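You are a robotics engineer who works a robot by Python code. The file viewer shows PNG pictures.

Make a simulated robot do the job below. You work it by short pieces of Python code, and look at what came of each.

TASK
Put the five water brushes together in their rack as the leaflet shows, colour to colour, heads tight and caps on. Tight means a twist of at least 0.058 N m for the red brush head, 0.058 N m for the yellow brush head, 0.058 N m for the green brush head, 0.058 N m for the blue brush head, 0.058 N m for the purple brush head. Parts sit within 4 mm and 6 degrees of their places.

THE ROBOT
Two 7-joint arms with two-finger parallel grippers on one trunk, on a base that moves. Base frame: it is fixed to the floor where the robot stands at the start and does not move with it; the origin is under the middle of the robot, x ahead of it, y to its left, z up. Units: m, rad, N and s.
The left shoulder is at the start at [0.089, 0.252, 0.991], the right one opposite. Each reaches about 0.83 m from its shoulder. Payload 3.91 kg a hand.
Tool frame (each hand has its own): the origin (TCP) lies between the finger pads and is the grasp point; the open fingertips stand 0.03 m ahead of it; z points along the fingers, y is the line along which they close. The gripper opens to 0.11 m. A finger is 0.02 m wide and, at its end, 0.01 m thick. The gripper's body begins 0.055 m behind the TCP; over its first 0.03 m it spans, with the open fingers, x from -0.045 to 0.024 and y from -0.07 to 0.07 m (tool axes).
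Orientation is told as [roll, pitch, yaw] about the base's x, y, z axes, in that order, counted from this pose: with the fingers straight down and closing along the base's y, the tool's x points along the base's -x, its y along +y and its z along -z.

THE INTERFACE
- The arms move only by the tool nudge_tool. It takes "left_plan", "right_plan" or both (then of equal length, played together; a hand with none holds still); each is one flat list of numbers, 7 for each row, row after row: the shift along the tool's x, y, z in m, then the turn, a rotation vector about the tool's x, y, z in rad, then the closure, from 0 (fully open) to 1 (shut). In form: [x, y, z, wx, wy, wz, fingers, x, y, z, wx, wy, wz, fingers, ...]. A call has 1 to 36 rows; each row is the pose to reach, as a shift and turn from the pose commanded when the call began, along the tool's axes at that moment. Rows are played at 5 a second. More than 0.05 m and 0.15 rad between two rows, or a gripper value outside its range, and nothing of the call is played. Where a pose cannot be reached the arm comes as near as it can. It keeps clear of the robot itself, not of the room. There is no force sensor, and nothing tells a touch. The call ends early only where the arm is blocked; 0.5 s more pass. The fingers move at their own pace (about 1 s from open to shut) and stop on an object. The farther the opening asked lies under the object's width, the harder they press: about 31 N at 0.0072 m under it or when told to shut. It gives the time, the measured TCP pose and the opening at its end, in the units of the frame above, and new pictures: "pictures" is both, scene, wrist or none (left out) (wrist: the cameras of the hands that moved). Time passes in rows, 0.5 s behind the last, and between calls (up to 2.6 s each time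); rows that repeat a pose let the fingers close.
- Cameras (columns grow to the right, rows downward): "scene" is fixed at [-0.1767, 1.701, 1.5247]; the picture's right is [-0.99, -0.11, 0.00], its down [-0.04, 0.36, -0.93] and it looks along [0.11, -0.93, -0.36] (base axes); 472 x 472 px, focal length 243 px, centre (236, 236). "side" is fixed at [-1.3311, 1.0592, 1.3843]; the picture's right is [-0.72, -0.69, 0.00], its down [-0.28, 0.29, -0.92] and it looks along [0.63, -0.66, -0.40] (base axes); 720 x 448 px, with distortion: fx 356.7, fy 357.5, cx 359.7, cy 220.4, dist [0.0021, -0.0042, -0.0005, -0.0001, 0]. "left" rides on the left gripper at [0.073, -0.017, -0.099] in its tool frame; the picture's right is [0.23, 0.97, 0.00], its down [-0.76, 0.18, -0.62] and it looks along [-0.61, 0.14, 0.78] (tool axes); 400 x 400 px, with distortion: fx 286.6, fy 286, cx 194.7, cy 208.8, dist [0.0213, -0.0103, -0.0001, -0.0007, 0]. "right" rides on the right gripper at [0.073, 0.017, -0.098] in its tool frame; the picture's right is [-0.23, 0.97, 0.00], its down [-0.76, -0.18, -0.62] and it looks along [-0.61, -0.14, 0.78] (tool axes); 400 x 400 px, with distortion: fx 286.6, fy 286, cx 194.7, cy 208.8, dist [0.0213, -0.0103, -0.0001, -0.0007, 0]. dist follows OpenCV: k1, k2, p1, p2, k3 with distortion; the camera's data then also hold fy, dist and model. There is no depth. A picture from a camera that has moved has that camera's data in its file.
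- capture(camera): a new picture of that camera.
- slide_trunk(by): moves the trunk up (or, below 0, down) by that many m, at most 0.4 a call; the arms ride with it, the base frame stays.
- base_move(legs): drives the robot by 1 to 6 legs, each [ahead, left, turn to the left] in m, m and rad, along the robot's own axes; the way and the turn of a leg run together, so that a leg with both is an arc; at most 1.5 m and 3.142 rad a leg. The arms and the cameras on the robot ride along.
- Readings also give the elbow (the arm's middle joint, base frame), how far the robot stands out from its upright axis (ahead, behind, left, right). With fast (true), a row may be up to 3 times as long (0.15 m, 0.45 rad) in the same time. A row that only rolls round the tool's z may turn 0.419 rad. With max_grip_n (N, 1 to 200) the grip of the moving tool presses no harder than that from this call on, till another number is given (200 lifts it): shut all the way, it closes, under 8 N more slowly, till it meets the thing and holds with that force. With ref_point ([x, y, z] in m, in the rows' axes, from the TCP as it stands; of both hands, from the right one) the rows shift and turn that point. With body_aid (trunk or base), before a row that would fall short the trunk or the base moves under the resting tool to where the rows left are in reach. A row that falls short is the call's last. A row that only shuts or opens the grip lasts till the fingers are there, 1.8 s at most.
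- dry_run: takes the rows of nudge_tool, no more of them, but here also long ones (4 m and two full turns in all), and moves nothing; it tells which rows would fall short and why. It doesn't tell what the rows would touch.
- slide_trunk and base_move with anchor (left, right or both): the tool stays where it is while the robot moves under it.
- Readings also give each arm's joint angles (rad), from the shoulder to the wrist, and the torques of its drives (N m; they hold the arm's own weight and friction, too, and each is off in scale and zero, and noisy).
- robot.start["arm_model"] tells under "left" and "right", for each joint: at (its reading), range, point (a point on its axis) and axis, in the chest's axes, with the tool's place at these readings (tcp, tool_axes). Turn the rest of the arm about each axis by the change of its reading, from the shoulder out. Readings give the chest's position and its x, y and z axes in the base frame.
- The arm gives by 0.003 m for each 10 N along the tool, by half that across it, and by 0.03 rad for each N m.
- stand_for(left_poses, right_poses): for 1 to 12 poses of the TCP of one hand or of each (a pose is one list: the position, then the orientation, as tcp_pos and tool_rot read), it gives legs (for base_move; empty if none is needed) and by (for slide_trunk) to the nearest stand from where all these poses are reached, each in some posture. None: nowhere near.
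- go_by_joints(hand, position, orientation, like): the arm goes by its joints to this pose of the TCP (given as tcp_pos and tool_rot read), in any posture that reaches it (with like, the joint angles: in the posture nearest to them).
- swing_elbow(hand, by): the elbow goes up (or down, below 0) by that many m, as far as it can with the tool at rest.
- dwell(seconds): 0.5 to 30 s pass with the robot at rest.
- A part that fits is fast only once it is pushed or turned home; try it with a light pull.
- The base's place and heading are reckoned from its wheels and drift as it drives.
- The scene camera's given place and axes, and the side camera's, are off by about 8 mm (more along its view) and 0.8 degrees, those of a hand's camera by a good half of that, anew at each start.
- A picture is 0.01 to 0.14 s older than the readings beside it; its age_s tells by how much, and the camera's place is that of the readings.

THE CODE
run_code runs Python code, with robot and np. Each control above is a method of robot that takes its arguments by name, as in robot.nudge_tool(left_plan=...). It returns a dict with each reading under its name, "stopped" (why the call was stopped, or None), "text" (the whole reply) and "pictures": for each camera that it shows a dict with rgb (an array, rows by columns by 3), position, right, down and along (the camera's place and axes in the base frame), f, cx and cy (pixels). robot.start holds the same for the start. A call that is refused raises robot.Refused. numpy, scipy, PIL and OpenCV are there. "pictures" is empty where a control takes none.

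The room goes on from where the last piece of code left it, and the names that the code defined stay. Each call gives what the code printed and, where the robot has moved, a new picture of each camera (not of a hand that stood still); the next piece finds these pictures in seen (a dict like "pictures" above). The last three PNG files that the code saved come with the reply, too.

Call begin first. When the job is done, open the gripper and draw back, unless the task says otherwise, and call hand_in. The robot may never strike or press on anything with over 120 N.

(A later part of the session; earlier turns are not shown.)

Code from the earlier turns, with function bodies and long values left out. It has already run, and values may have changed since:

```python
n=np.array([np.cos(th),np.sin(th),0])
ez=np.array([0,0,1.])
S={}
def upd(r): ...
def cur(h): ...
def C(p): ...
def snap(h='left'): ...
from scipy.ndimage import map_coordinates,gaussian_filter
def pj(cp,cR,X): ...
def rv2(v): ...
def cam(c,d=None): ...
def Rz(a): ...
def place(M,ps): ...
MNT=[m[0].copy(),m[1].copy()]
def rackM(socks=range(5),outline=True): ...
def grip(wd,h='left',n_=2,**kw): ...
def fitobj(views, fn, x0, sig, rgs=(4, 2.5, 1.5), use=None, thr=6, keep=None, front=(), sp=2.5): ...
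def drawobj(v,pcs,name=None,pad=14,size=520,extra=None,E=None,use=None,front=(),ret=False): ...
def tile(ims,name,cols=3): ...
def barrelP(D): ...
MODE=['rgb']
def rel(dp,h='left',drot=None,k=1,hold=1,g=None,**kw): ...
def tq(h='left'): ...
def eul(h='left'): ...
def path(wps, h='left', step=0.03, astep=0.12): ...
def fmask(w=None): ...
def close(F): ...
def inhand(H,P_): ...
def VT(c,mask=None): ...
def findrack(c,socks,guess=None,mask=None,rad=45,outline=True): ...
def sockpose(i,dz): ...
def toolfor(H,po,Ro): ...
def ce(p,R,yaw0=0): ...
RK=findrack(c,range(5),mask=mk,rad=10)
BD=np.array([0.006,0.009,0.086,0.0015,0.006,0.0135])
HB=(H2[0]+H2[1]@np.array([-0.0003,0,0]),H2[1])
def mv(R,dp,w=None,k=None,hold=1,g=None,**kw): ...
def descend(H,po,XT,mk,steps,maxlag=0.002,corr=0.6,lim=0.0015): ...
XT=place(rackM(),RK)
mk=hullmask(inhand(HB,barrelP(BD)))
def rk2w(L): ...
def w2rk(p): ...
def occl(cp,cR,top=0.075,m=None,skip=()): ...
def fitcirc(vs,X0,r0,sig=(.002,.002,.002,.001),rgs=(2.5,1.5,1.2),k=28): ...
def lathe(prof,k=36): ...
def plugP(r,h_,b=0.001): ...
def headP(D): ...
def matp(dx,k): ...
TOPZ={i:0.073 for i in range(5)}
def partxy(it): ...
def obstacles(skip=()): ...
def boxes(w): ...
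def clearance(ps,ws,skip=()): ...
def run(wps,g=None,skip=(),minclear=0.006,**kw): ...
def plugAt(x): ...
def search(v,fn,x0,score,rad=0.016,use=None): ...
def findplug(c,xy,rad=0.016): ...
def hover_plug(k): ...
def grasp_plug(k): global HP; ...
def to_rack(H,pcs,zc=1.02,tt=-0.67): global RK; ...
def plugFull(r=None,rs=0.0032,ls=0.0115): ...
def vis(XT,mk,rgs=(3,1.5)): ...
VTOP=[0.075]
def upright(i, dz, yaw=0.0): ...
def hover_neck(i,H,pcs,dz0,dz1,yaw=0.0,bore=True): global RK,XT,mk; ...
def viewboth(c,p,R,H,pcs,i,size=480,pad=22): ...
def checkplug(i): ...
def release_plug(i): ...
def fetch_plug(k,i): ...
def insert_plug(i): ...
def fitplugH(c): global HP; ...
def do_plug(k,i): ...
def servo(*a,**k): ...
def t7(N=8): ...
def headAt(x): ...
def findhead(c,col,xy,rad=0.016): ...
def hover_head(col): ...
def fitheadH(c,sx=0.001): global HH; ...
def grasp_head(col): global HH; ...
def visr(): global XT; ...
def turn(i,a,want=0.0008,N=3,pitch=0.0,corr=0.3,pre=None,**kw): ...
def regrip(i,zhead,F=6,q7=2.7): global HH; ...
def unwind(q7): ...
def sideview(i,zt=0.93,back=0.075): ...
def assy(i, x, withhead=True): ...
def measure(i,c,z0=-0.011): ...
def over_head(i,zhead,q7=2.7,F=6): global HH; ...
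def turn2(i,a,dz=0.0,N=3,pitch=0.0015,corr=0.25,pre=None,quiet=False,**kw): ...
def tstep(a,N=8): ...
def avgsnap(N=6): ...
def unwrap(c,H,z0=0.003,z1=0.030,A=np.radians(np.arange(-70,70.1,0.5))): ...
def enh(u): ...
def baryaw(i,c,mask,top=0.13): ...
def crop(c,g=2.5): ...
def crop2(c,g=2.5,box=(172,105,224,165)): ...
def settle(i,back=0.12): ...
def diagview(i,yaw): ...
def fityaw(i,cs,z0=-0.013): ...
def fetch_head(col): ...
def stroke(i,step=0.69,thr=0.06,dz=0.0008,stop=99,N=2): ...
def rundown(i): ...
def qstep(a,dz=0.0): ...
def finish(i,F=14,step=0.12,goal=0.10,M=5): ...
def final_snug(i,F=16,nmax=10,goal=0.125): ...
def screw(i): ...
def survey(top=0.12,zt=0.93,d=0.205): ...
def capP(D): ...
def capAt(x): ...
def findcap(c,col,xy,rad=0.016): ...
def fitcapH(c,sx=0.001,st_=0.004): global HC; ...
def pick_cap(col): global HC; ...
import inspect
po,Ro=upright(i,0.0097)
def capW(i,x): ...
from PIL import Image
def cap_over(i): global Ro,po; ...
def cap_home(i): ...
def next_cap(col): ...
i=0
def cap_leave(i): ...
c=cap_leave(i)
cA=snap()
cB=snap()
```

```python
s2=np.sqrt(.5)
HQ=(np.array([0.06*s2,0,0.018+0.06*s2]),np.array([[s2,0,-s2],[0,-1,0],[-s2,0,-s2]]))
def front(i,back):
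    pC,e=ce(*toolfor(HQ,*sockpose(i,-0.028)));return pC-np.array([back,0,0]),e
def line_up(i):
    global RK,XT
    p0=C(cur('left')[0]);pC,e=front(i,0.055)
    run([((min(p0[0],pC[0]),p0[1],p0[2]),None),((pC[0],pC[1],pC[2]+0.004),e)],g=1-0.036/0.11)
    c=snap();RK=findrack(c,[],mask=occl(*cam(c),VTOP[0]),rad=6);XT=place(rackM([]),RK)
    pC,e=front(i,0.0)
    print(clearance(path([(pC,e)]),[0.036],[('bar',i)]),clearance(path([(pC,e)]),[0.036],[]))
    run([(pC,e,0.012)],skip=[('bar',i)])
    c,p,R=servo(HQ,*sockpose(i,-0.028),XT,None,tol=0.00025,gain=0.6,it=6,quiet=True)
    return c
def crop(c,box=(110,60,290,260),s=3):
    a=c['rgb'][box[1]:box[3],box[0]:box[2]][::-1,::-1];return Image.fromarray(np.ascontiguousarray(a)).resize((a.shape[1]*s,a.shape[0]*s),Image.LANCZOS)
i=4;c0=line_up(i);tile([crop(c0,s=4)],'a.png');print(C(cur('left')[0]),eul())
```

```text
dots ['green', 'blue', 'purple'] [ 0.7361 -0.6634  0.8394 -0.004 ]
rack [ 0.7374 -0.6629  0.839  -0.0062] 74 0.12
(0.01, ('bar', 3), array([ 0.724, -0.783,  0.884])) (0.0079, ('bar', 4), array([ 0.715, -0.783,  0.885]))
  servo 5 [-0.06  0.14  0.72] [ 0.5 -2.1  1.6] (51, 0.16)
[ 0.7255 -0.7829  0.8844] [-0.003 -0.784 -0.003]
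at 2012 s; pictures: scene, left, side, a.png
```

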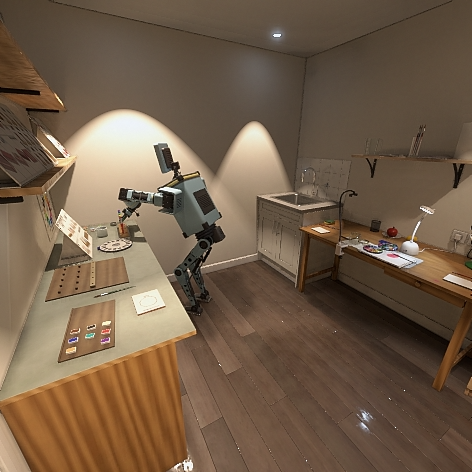

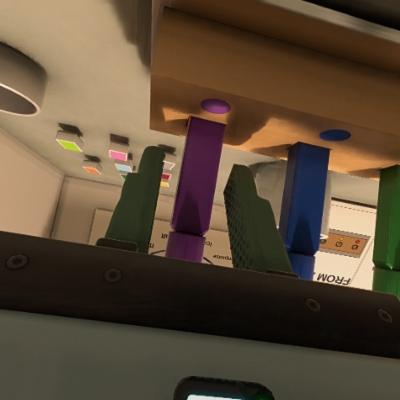

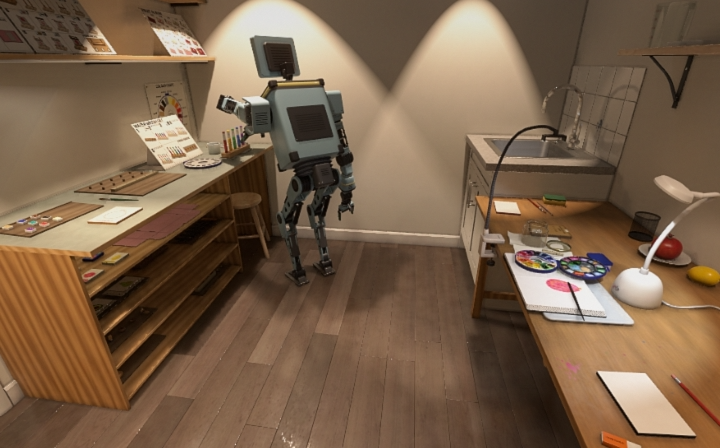

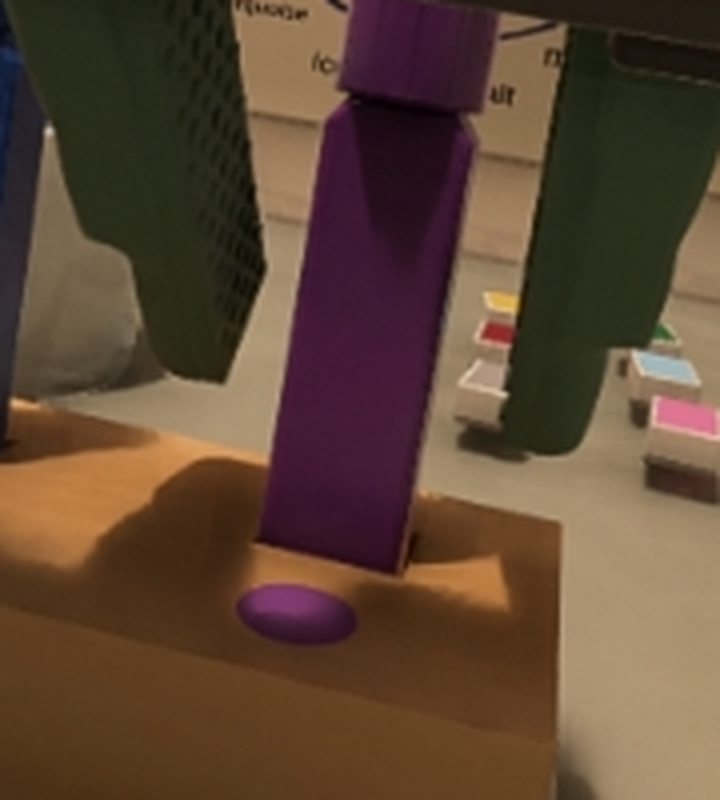

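```python
def barfit(c):
    MODE[0]='rgb';D=BD.copy();D[2]=0.0868
    fn=lambda x:inhand((HQ[0]+HQ[1]@np.array([0,x[0],0]),HQ[1]@rv2([x[1],0,0])),barrelP(D)[:1])
    keep=lambda X,x:((X-HQ[0])@HQ[1][:,2]>0.033)&((X-HQ[0])@HQ[1][:,2]<0.08)
    x,inf=fitobj([VT(c,fmask())],fn,[0,0],[.002,.01],rgs=(4,2.5,1.5),sp=1.5,keep=keep)
    off=x[0]-x[1]*0.06;print('barrel off centre mm %.2f'%(off*1000),inf['n'],inf['med'])
    return off,drawobj(VT(c),fn(x),size=500,pad=10)
off,imf=barfit(c0)
assert abs(off)<0.001
def pinch():
    w=close(10);c1=snap();print('w',w,tq());grip(0.036);c2=snap();return c1,c2
c1,c2=pinch();tile([crop(c0),crop(c1),crop(c2)],'a.png');tile([imf],'b.png')
```

```text
barrel off centre mm -0.79 117 0.36
w 0.0191 [19.05  0.66  6.75 -0.85 -0.69 -0.28  0.05]
at 2015 s; pictures: scene, side, a.png, b.png
```

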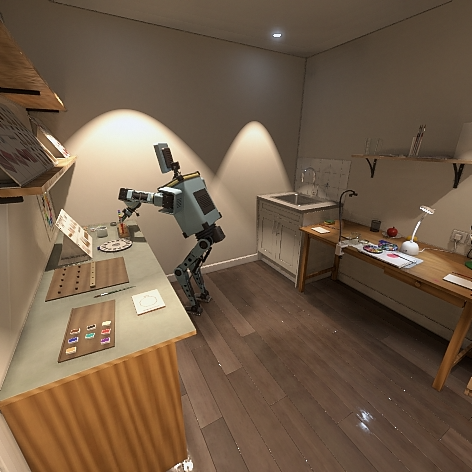

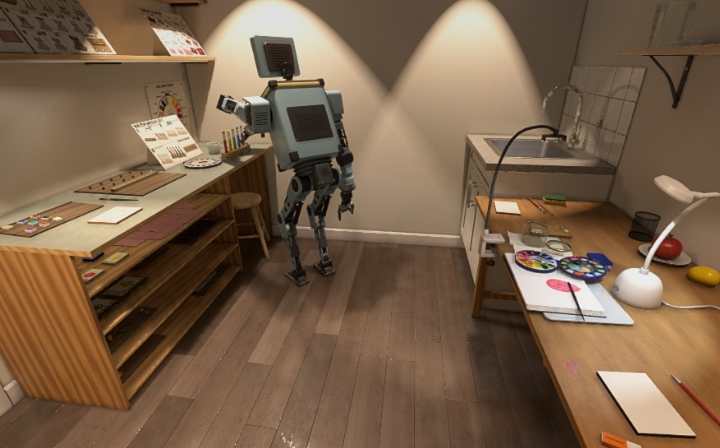

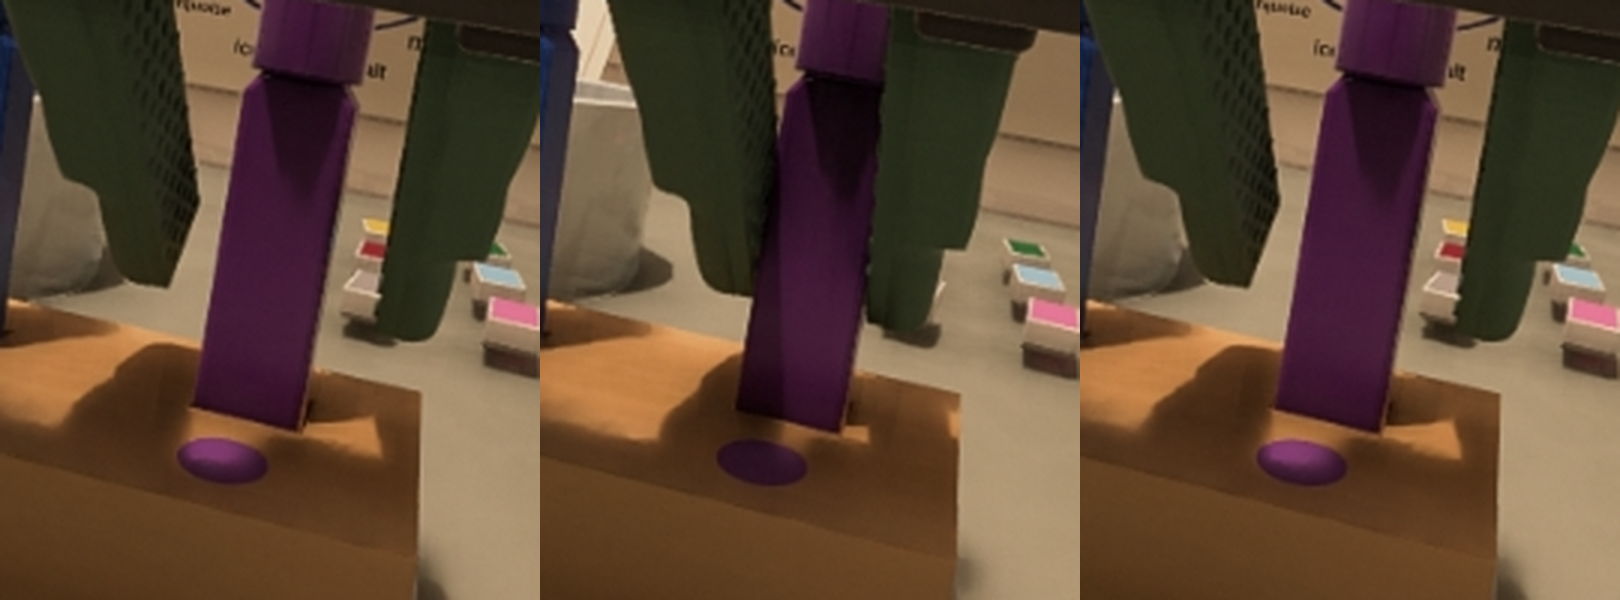

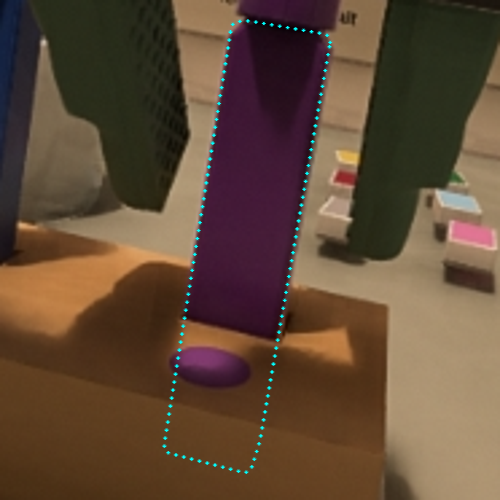

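```python
def at_yaw(i,psi,it=3):
    po_,Ro_=sockpose(i,-0.028);Ro_=Rz(psi)@Ro_
    pC,e=ce(*toolfor(HQ,po_,Ro_))
    run([(pC,e,0.01)],skip=[('bar',i)],minclear=0.003)
    c,p,R=servo(HQ,po_,Ro_,XT,None,tol=0.00025,gain=0.6,it=it,quiet=True)
    off,imf=barfit(c)
    if abs(off)>0.0004: mv(R,(R@HQ[1][:,1])*off*0.8)
    return c
def wid(F=10):
    w=close(F);ws=[w]
    for k in range(2): st_=upd(robot.dwell(seconds=0.5));ws.append(S['left_grip_width'])
    c1=snap();print('   widths',ws,'yaw',round(eul()[2]-RK[3],3));grip(0.03);return np.mean(ws),c1
res={}
for psi in(-0.1,0.1):
    at_yaw(i,psi);res[psi]=wid()
tile([crop(v[1]) for v in res.values()],'a.png')
```

```text
servo 1 [-0.36 -0.09 -0.1 ] [-0.5 -2.  -1.8] (53, 0.12)
barrel off centre mm 0.17 117 0.46
   widths [0.0188, 0.0188, 0.0188] yaw -0.099
  servo 1 [-0.4  -0.    0.13] [-1.6 -3.2  0.9] (52, 0.17)
barrel off centre mm -0.96 105 0.22
   widths [0.019, 0.019, 0.019] yaw 0.096
at 2026 s; pictures: scene, left, side, a.png
```

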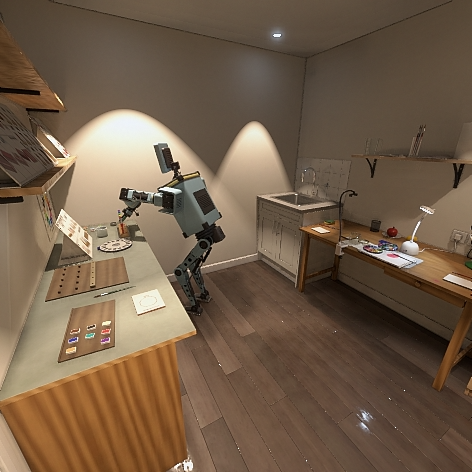

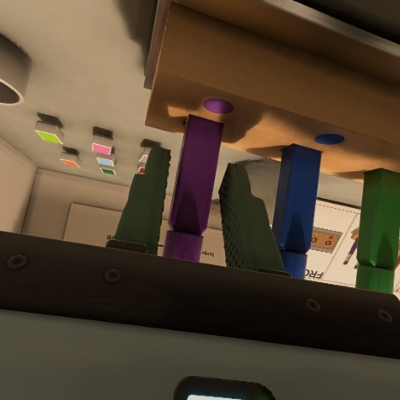

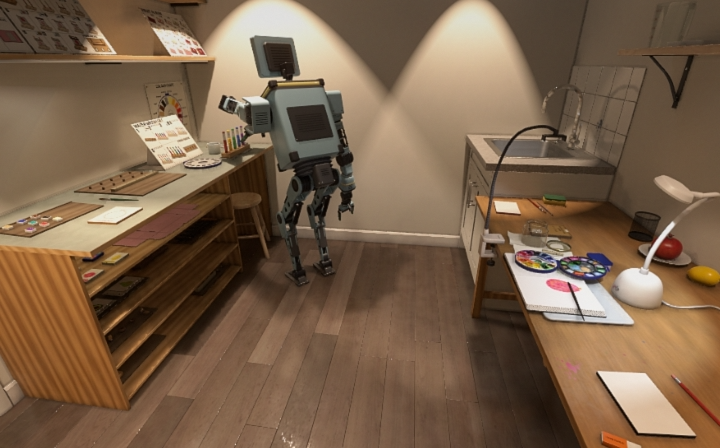

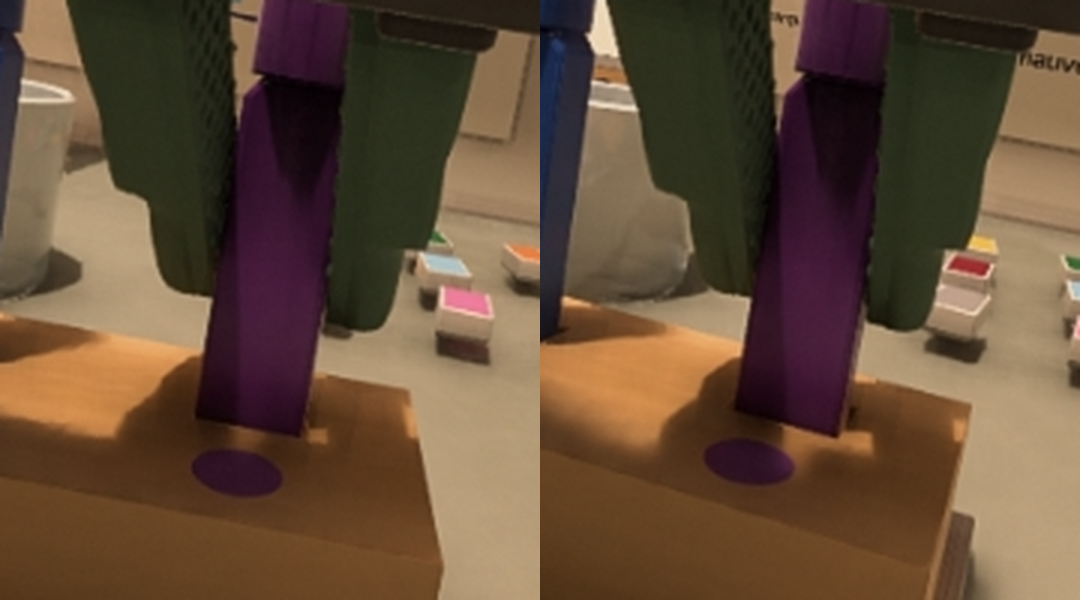

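```python
at_yaw(i,0);print(tq());r0=wid()
mv(cur('left')[1],-ez*0.005);c=snap();off,_=barfit(c);print(tq());r1=wid()
mv(cur('left')[1],-n*0.004);c=snap();off,_=barfit(c);print(tq());r2=wid(16)
tile([crop(v[1]) for v in (r0,r1,r2)],'a.png')
```

```text
servo [-0.14  0.45  0.07] [-2.   1.3 -0.5] (51, 0.18)
barrel off centre mm -0.65 114 0.49
[19.2   0.93  6.43 -0.54 -0.65 -0.34  0.04]
   widths [0.0186, 0.0186, 0.0186] yaw -0.006
barrel off centre mm -0.46 116 0.45
[18.54 -0.01  6.13 -1.07 -0.77 -0.23  0.08]
   widths [0.0188, 0.0188, 0.0188] yaw -0.008
barrel off centre mm 0.28 116 0.13
[19.6   1.01  6.52 -0.6  -0.67 -0.38  0.06]
   widths [0.0181, 0.0181, 0.0181] yaw -0.006
at 2041 s; pictures: scene, left, side, a.png
```

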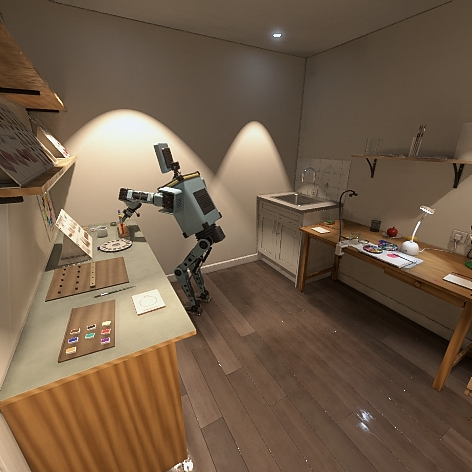

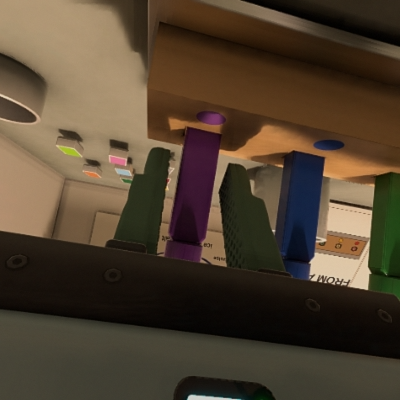

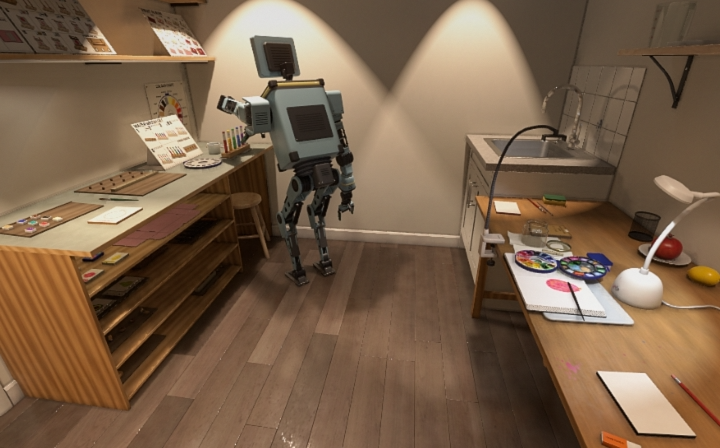

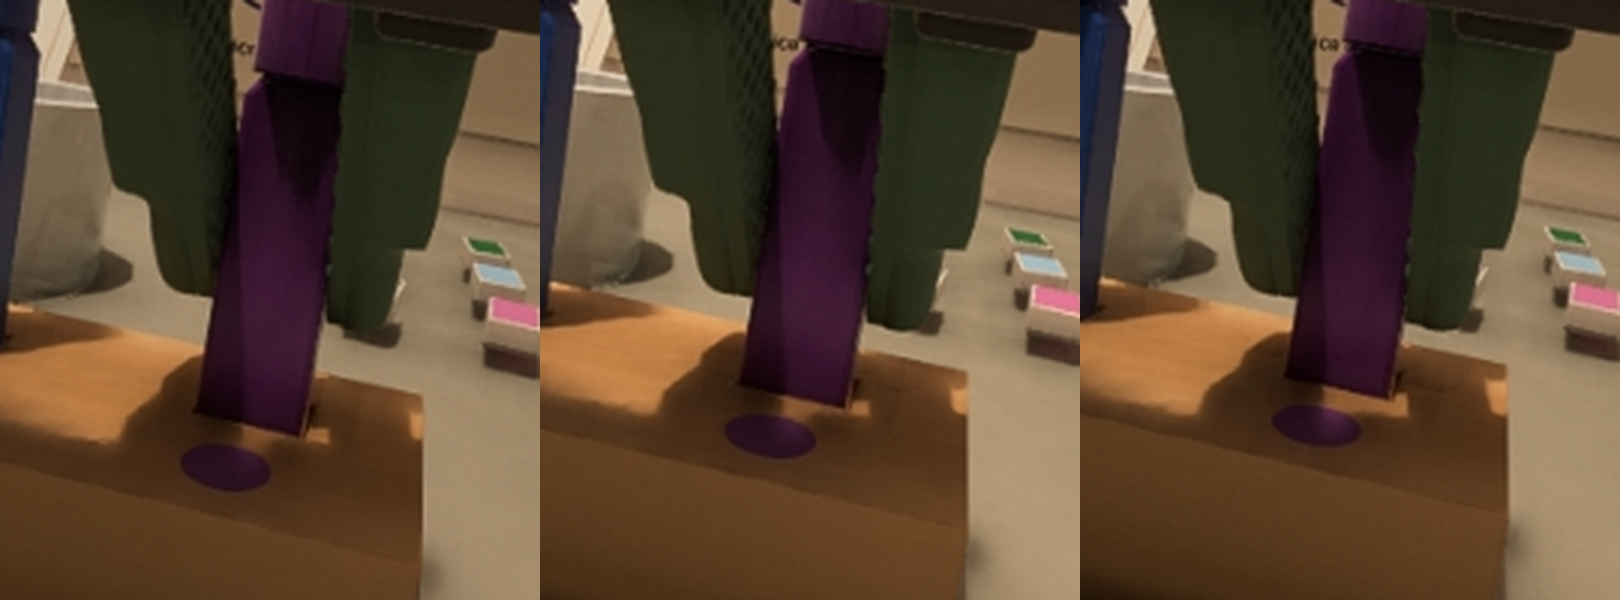

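```python
def strip(c,s0,s1,xf=-0.006,Hh=HQ,half=0.016,ns=40,st=0.0001):
    # mean colour profile across the barrel, on the plane xf in front of its axis, in the tool's frame
    ys=np.arange(-half,half+st/2,st);out=[]
    for s_ in np.linspace(s0,s1,ns):
        X=Hh[0]+np.c_[np.full_like(ys,-xf),-ys,np.full_like(ys,s_)]@Hh[1].T
        uv=pj(MNT[0],MNT[1],X);out.append(np.stack([map_coordinates(c['rgb'][...,k].astype(float),[uv[:,1],uv[:,0]],order=3) for k in range(3)],1))
    return ys,np.array(out)
rows=[]
for nm,cc in [('0 open',c0),('0 pin',c1),('0 open2',c2),('-.1',res[-0.1][1]),('+.1',res[0.1][1]),('0 r0',r0[1]),('0 r1',r1[1]),('0 r2',r2[1]),('now',snap())]:
    ys,a=strip(cc,0.098,0.022,ns=380,st=0.0002);rows.append(Image.fromarray(np.clip(255*(np.clip(a,0,255)/255)**0.6,0,255).astype(np.uint8)).resize((210,500)))
tile(rows,'a.png',9)
```

```text
at 2041 s; pictures: a.png
```

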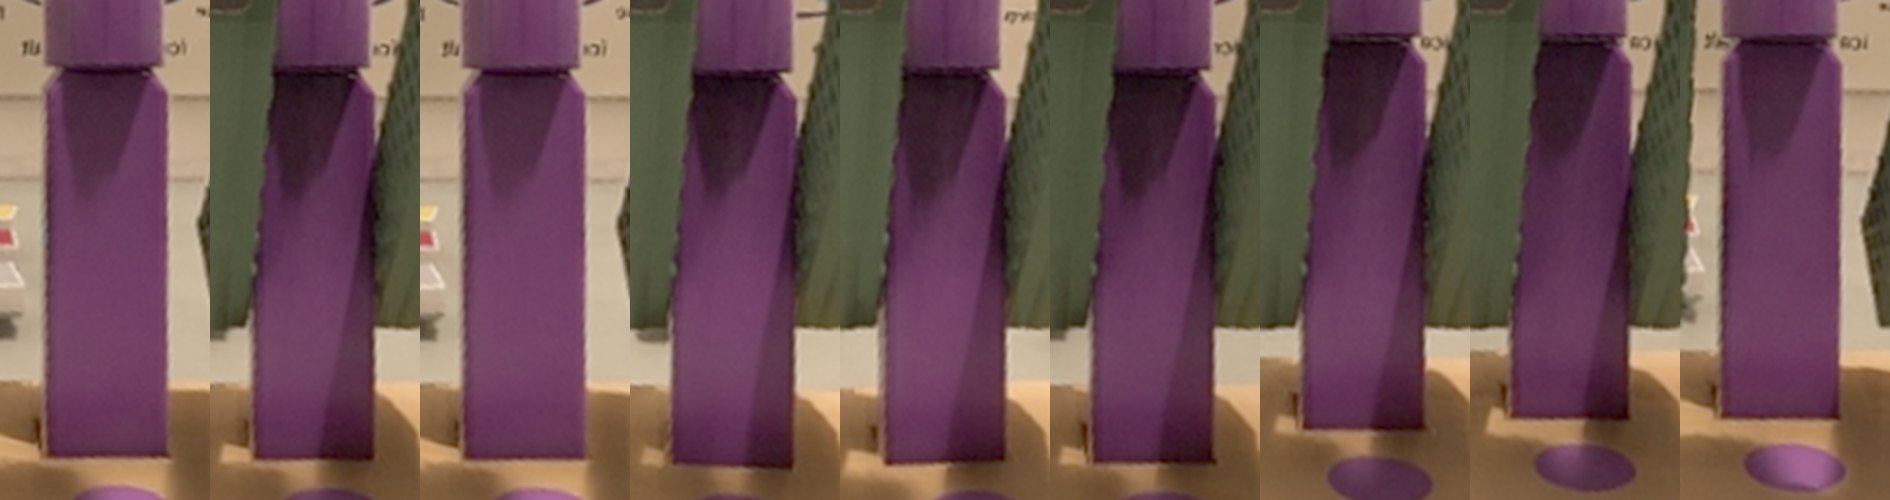

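```python
from PIL import ImageDraw
cn=snap()
L=[('0 open',c0,0),('0 pin',c1,0),('0 open2',c2,0),('-.1',res[-0.1][1],0),('+.1',res[0.1][1],0),('0 r0',r0[1],0),('0 r1',r1[1],.005),('0 r2',r2[1],.005),('now',cn,.005)]
def plotp(P,name,W_=600,H_=260):
    ims=[]
    for nm,ys,a in P:
        im=Image.new('RGB',(W_,H_),'white');d=ImageDraw.Draw(im);X=(ys-ys[0])/(ys[-1]-ys[0])*W_
        for y in np.arange(np.ceil(ys[0]*1000),ys[-1]*1000):
            x=(y/1000-ys[0])/(ys[-1]-ys[0])*W_;d.line([(x,0),(x,H_)],fill=(160,160,160) if y%5==0 else (230,230,230))
        for k,cl in enumerate(['red','green','blue']): d.line(list(zip(X,H_-a[:,k]*1.2)),fill=cl)
        d.text((4,4),nm,fill='black');ims.append(im)
    tile(ims,name,3)
P=[]
for nm,cc,dz in L:
    ys,a=strip(cc,0.0425+dz*0.5,0.0385+dz*0.6,ns=30,half=0.014);P.append((nm,ys,a.mean(0)))
plotp(P,'a.png')
```

```text
at 2041 s; pictures: a.png
```

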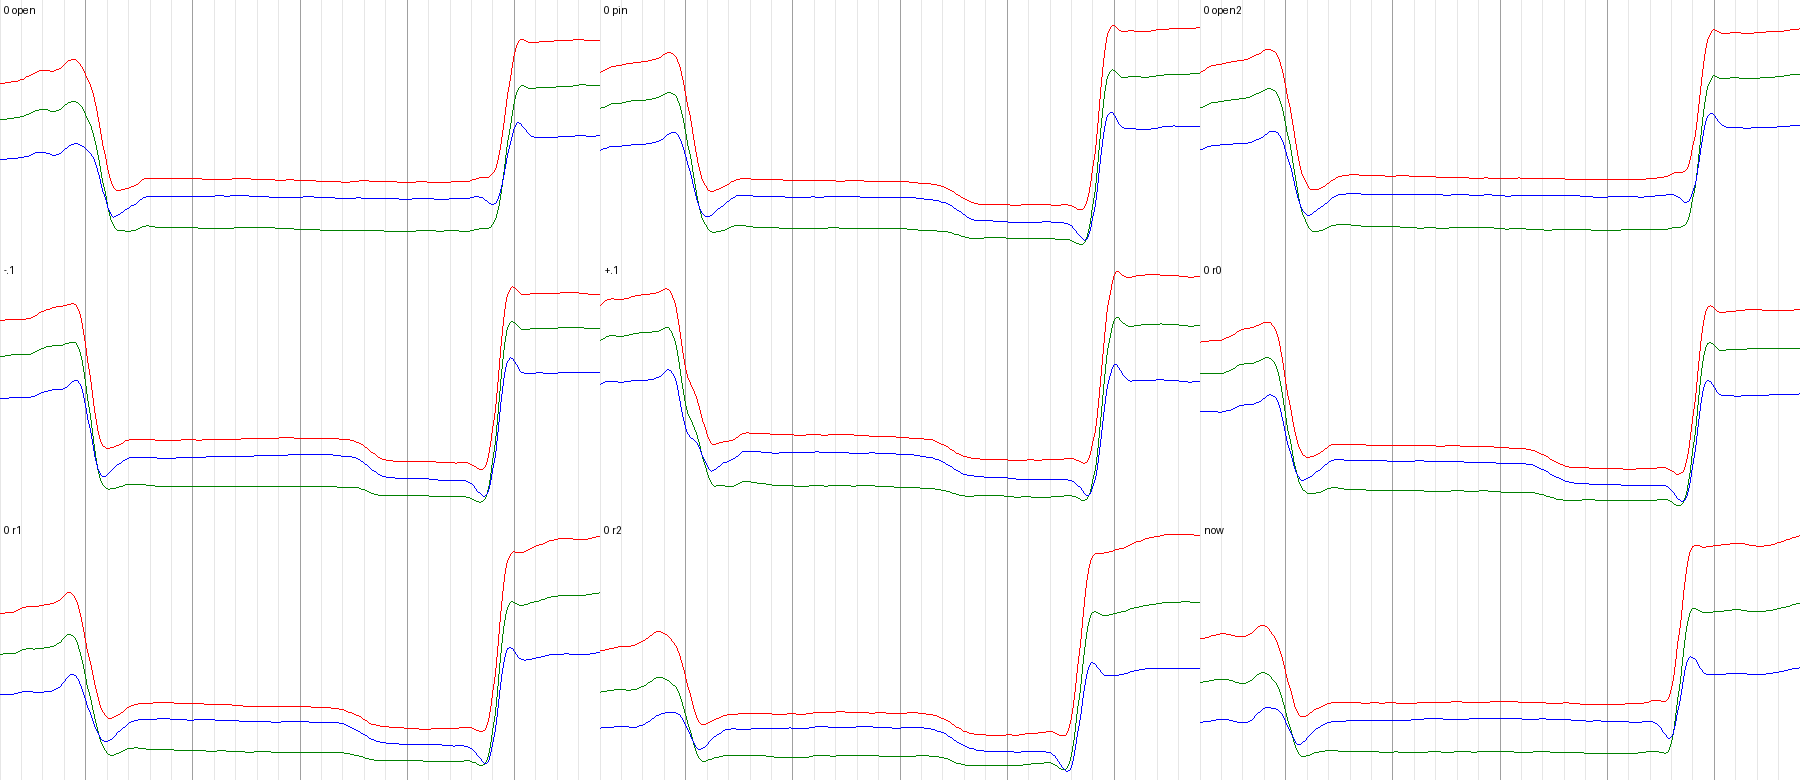

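```python
HQ0=HQ
HQ=(HQ0[0]+np.array([-0.005*s2-0.004*s2,0,-0.005*s2+0.004*s2]),HQ0[1])
print(HQ[0],C(toolfor(HQ,*sockpose(i,-0.028))[0]),C(cur('left')[0]))
def at_yaw(i,psi,it=3):
    po_,Ro_=sockpose(i,-0.028);Ro_=Rz(psi)@Ro_
    pC,e=ce(*toolfor(HQ,po_,Ro_))
    run([(pC,e,0.01)],skip=[('bar',i)],minclear=0.003)
    c,p,R=servo(HQ,po_,Ro_,XT,None,tol=0.00025,gain=0.6,it=it,quiet=True);return c
def pin(F=16):
    w=close(F);c1=snap();print('   width',w,'yaw',round(eul()[2]-RK[3],3));grip(0.03);return w,c1
out={}
for psi in(0.08,-0.08,0):
    at_yaw(i,psi);w,cp_=pin();co=at_yaw(i,0);out[psi]=(w,cp_,co)
rows=[];P=[]
for psi,(w,cp_,co) in out.items():
    for nm,cc in(('pinched',cp_),('open at 0',co)):
        ys,a=strip(cc,0.098,0.022,Hh=HQ,ns=380,st=0.0002);rows.append(Image.fromarray(np.clip(255*(np.clip(a,0,255)/255)**0.6,0,255).astype(np.uint8)).resize((300,700)))
tile(rows,'a.png',6)
for k,nm in((1,'pinched'),(2,'open')):
  for psi,v in out.items():
    ys,a=strip(v[k],0.0385,0.035,Hh=HQ,ns=30,half=0.014);P.append((nm+str(psi),ys,a.mean(0)))
for psi,v in out.items():
    ys,a=strip(v[2],0.0915,0.0885,Hh=HQ,xf=-0.008,ns=30,half=0.014);P.append(('collar'+str(psi),ys,a.mean(0)*2-30))
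plotp(P,'b.png')
```

```text
[0.0361 0.     0.0597] [ 0.7199 -0.7828  0.8787] [ 0.7197 -0.7823  0.8796]
  servo [-0.35 -0.37 -0.77] [ 3.  -0.8  3.3] (50, 0.16)
   width 0.0181 yaw 0.08
  servo [-0.68  0.03 -0.49] [-0.4  0.5 -1. ] (51, 0.19)
  servo 1 [0.09 0.09 0.19] [-1.3  0.5  0.3] (53, 0.18)
   width 0.0184 yaw -0.08
  servo 2 [ 0.33 -0.46 -0.23] [0.5 1.1 2.3] (52, 0.16)
  servo 2 [0.39 0.06 0.7 ] [0.6 1.  2.2] (51, 0.11)
   width 0.0182 yaw 0.003
  servo 1 [ 0.57  0.09 -0.22] [-1.4  0.3  1.4] (51, 0.13)
at 2057 s; pictures: scene, side, a.png, b.png
```

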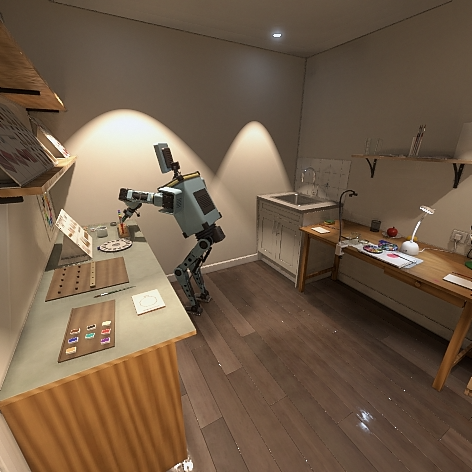

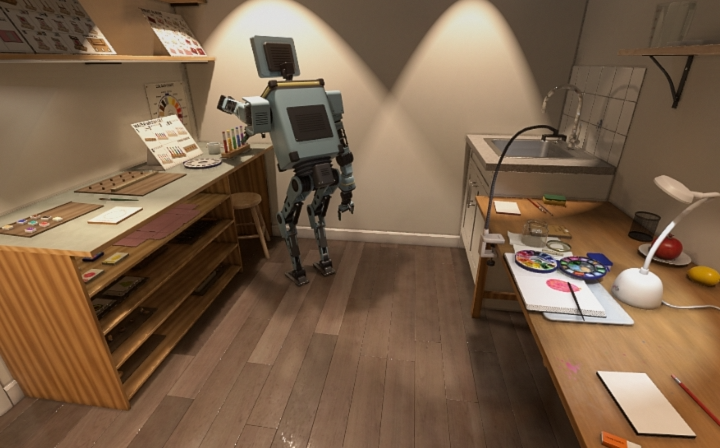

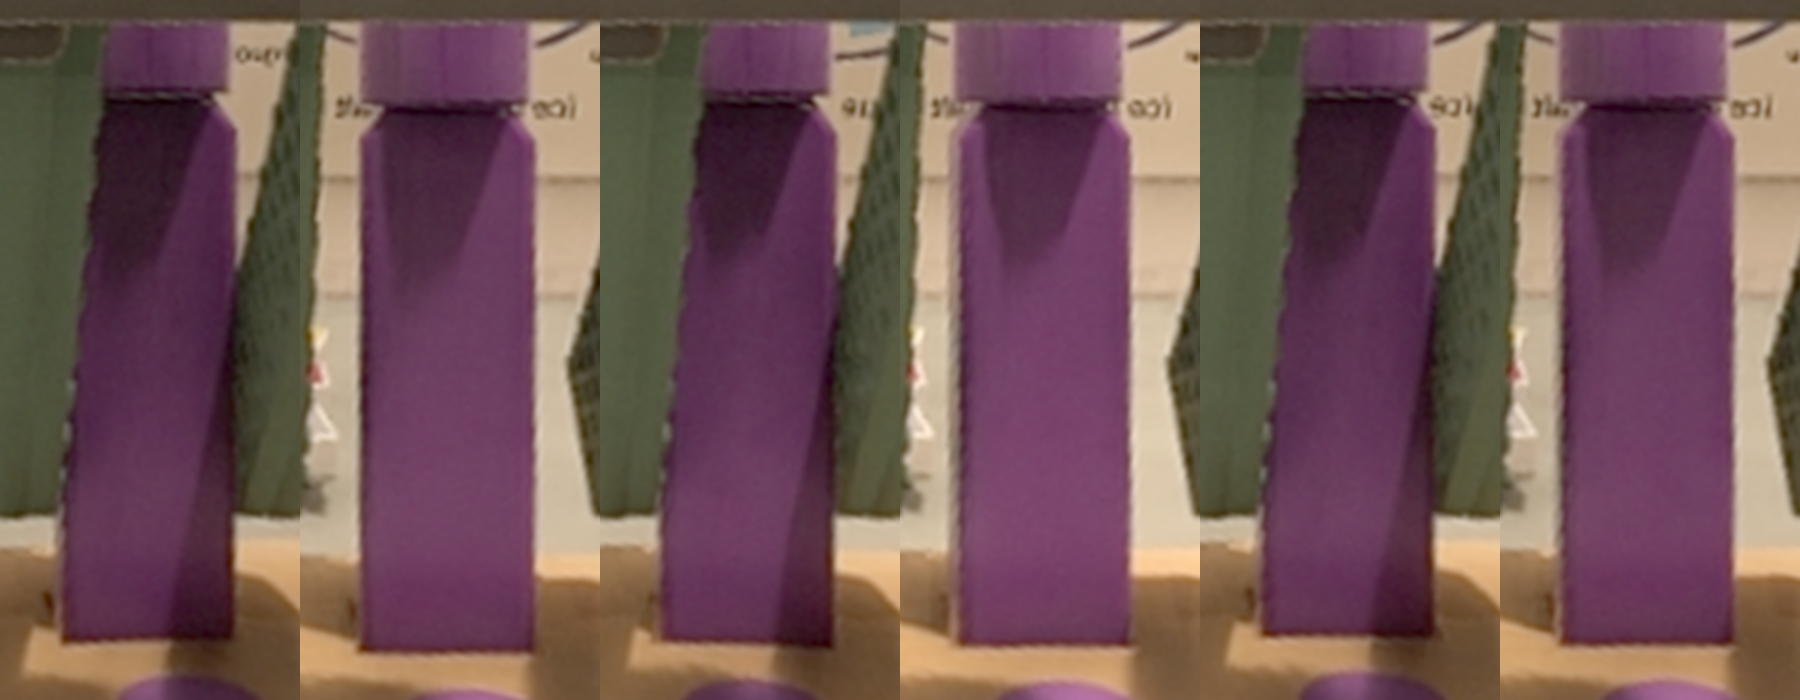

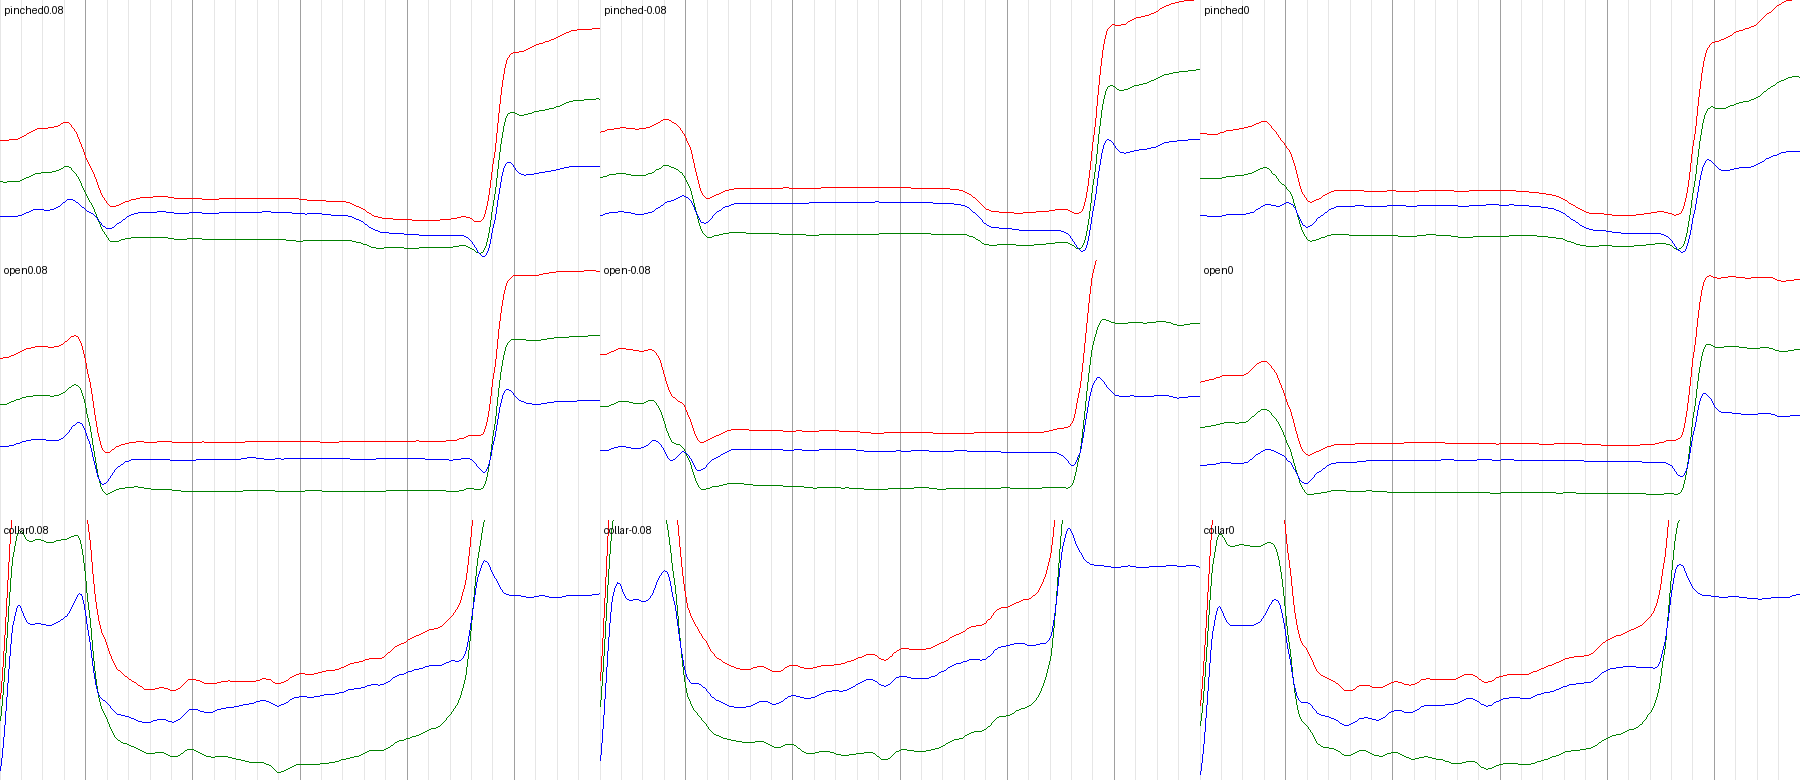

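```python
def back_out(i):
    pC,e=front(i,0.055);run([(pC,e,0.012)],skip=[('bar',i)],g=1-0.036/0.11)
def square(i):
    c0=line_up(i);w,c1=pin();c2=snap();back_out(i)
    return [Image.fromarray(np.clip(255*(np.clip(strip(cc,0.098,0.022,Hh=HQ,ns=380,st=0.0002)[1],0,255)/255)**0.6,0,255).astype(np.uint8)).resize((300,700)) for cc in(c0,c1,c2)]
back_out(4)
ims=square(3)+square(2);tile(ims,'a.png',6)
```

```text
dots ['yellow', 'green', 'blue', 'purple'] [ 0.7418 -0.6626  0.839  -0.0111]
rack [ 0.7383 -0.6634  0.8403 -0.011 ] 78 0.11
(0.0111, ('bar', 2), array([ 0.721, -0.723,  0.88 ])) (0.008, ('bar', 3), array([ 0.721, -0.723,  0.88 ]))
  servo [-0.26  0.3   0.39] [-0.3 -5.1  4.5] (71, 0.19)
   width 0.0181 yaw 0.004
dots ['red', 'green', 'blue'] [ 0.7368 -0.6636  0.8403 -0.006 ]
rack [ 0.7381 -0.6633  0.8398 -0.0078] 101 0.12
(0.0111, ('bar', 3), array([ 0.721, -0.663,  0.88 ])) (0.008, ('bar', 2), array([ 0.721, -0.663,  0.88 ]))
  servo 4 [-0.31  0.15  0.18] [ 3.  -1.   1.5] (61, 0.2)
   width 0.0181 yaw 0.003
at 2078 s; pictures: scene, left, side, a.png
```

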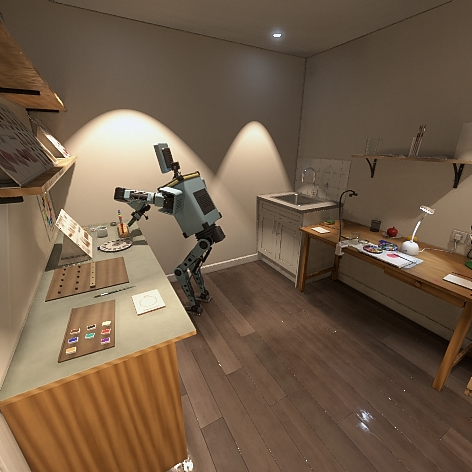

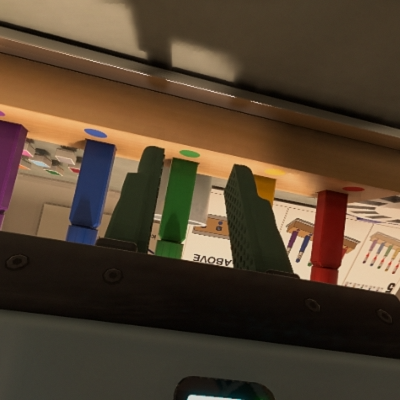

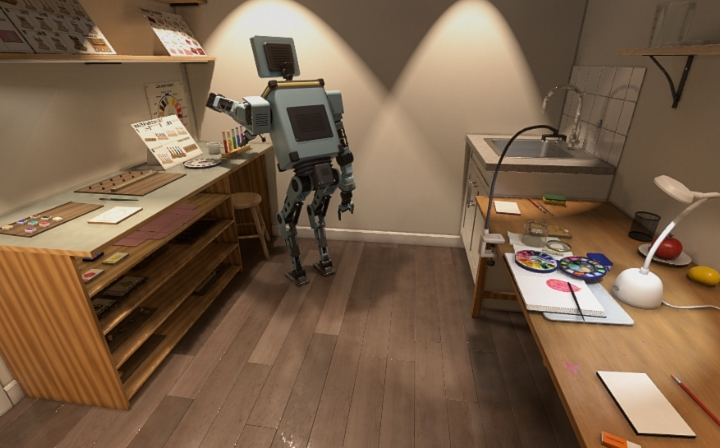

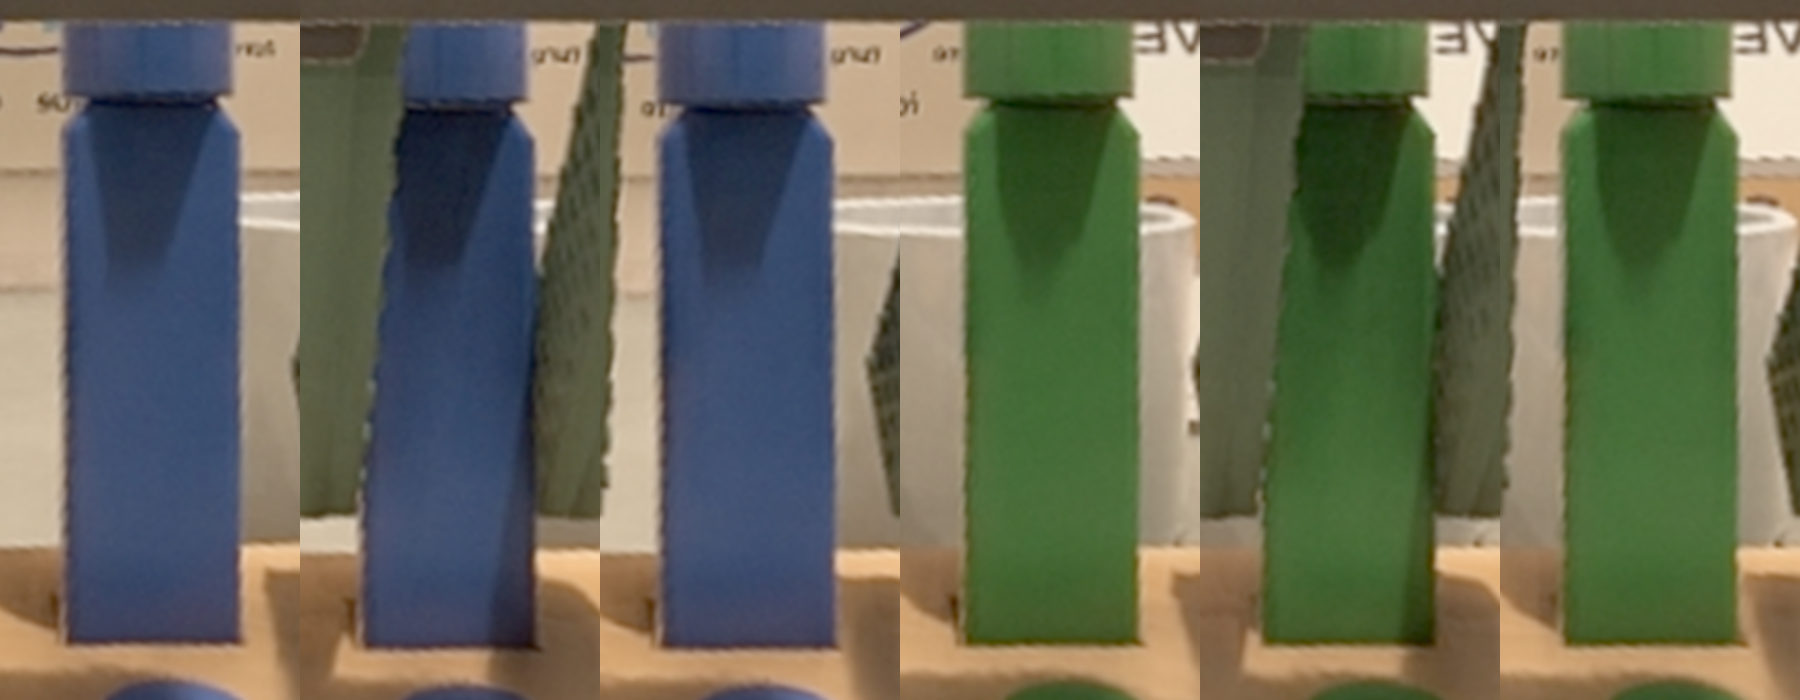

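```python
ims=square(1);tile(ims,'a.png',6)
print(np.round(S['left_joints'],2) if 'left_joints' in S else [k for k in S if 'left' in k])
ims+=square(0);tile(ims,'a.png',6)
```

```text
dots ['red', 'green'] [ 0.7355 -0.6635  0.8398 -0.005 ]
rack [ 0.7381 -0.6632  0.839  -0.007 ] 83 0.09
(0.0111, ('bar', 2), array([ 0.722, -0.603,  0.879])) (0.008, ('bar', 1), array([ 0.722, -0.603,  0.879]))
  servo 3 [-0.08  0.4  -0.41] [ 4.5 -0.8  1.4] (60, 0.15)
   width 0.0184 yaw -0.0
['left_tcp_pos', 'left_tool_rot', 'left_grip_width', 'left_joint angles', 'left_joint torques', 'left_elbow', 'trunk travel left (down, up)', 'left hand out of reach, approached as far as the arm can', "left joints allow a turn about the tool's z of"]
dots ['red', 'green'] [ 0.7429 -0.6628  0.839  -0.0013]
rack [ 0.738  -0.663   0.8404 -0.0095] 47 0.21
(0.0111, ('bar', 1), array([ 0.722, -0.543,  0.88 ])) (0.0079, ('bar', 0), array([ 0.713, -0.543,  0.881]))
  servo 0 [-0.37  0.16 -0.12] [ 1.9 -1.9 -1.1] (50, 0.22)
   width 0.0183 yaw -0.003
at 2093 s; pictures: scene, left, side, a.png
```

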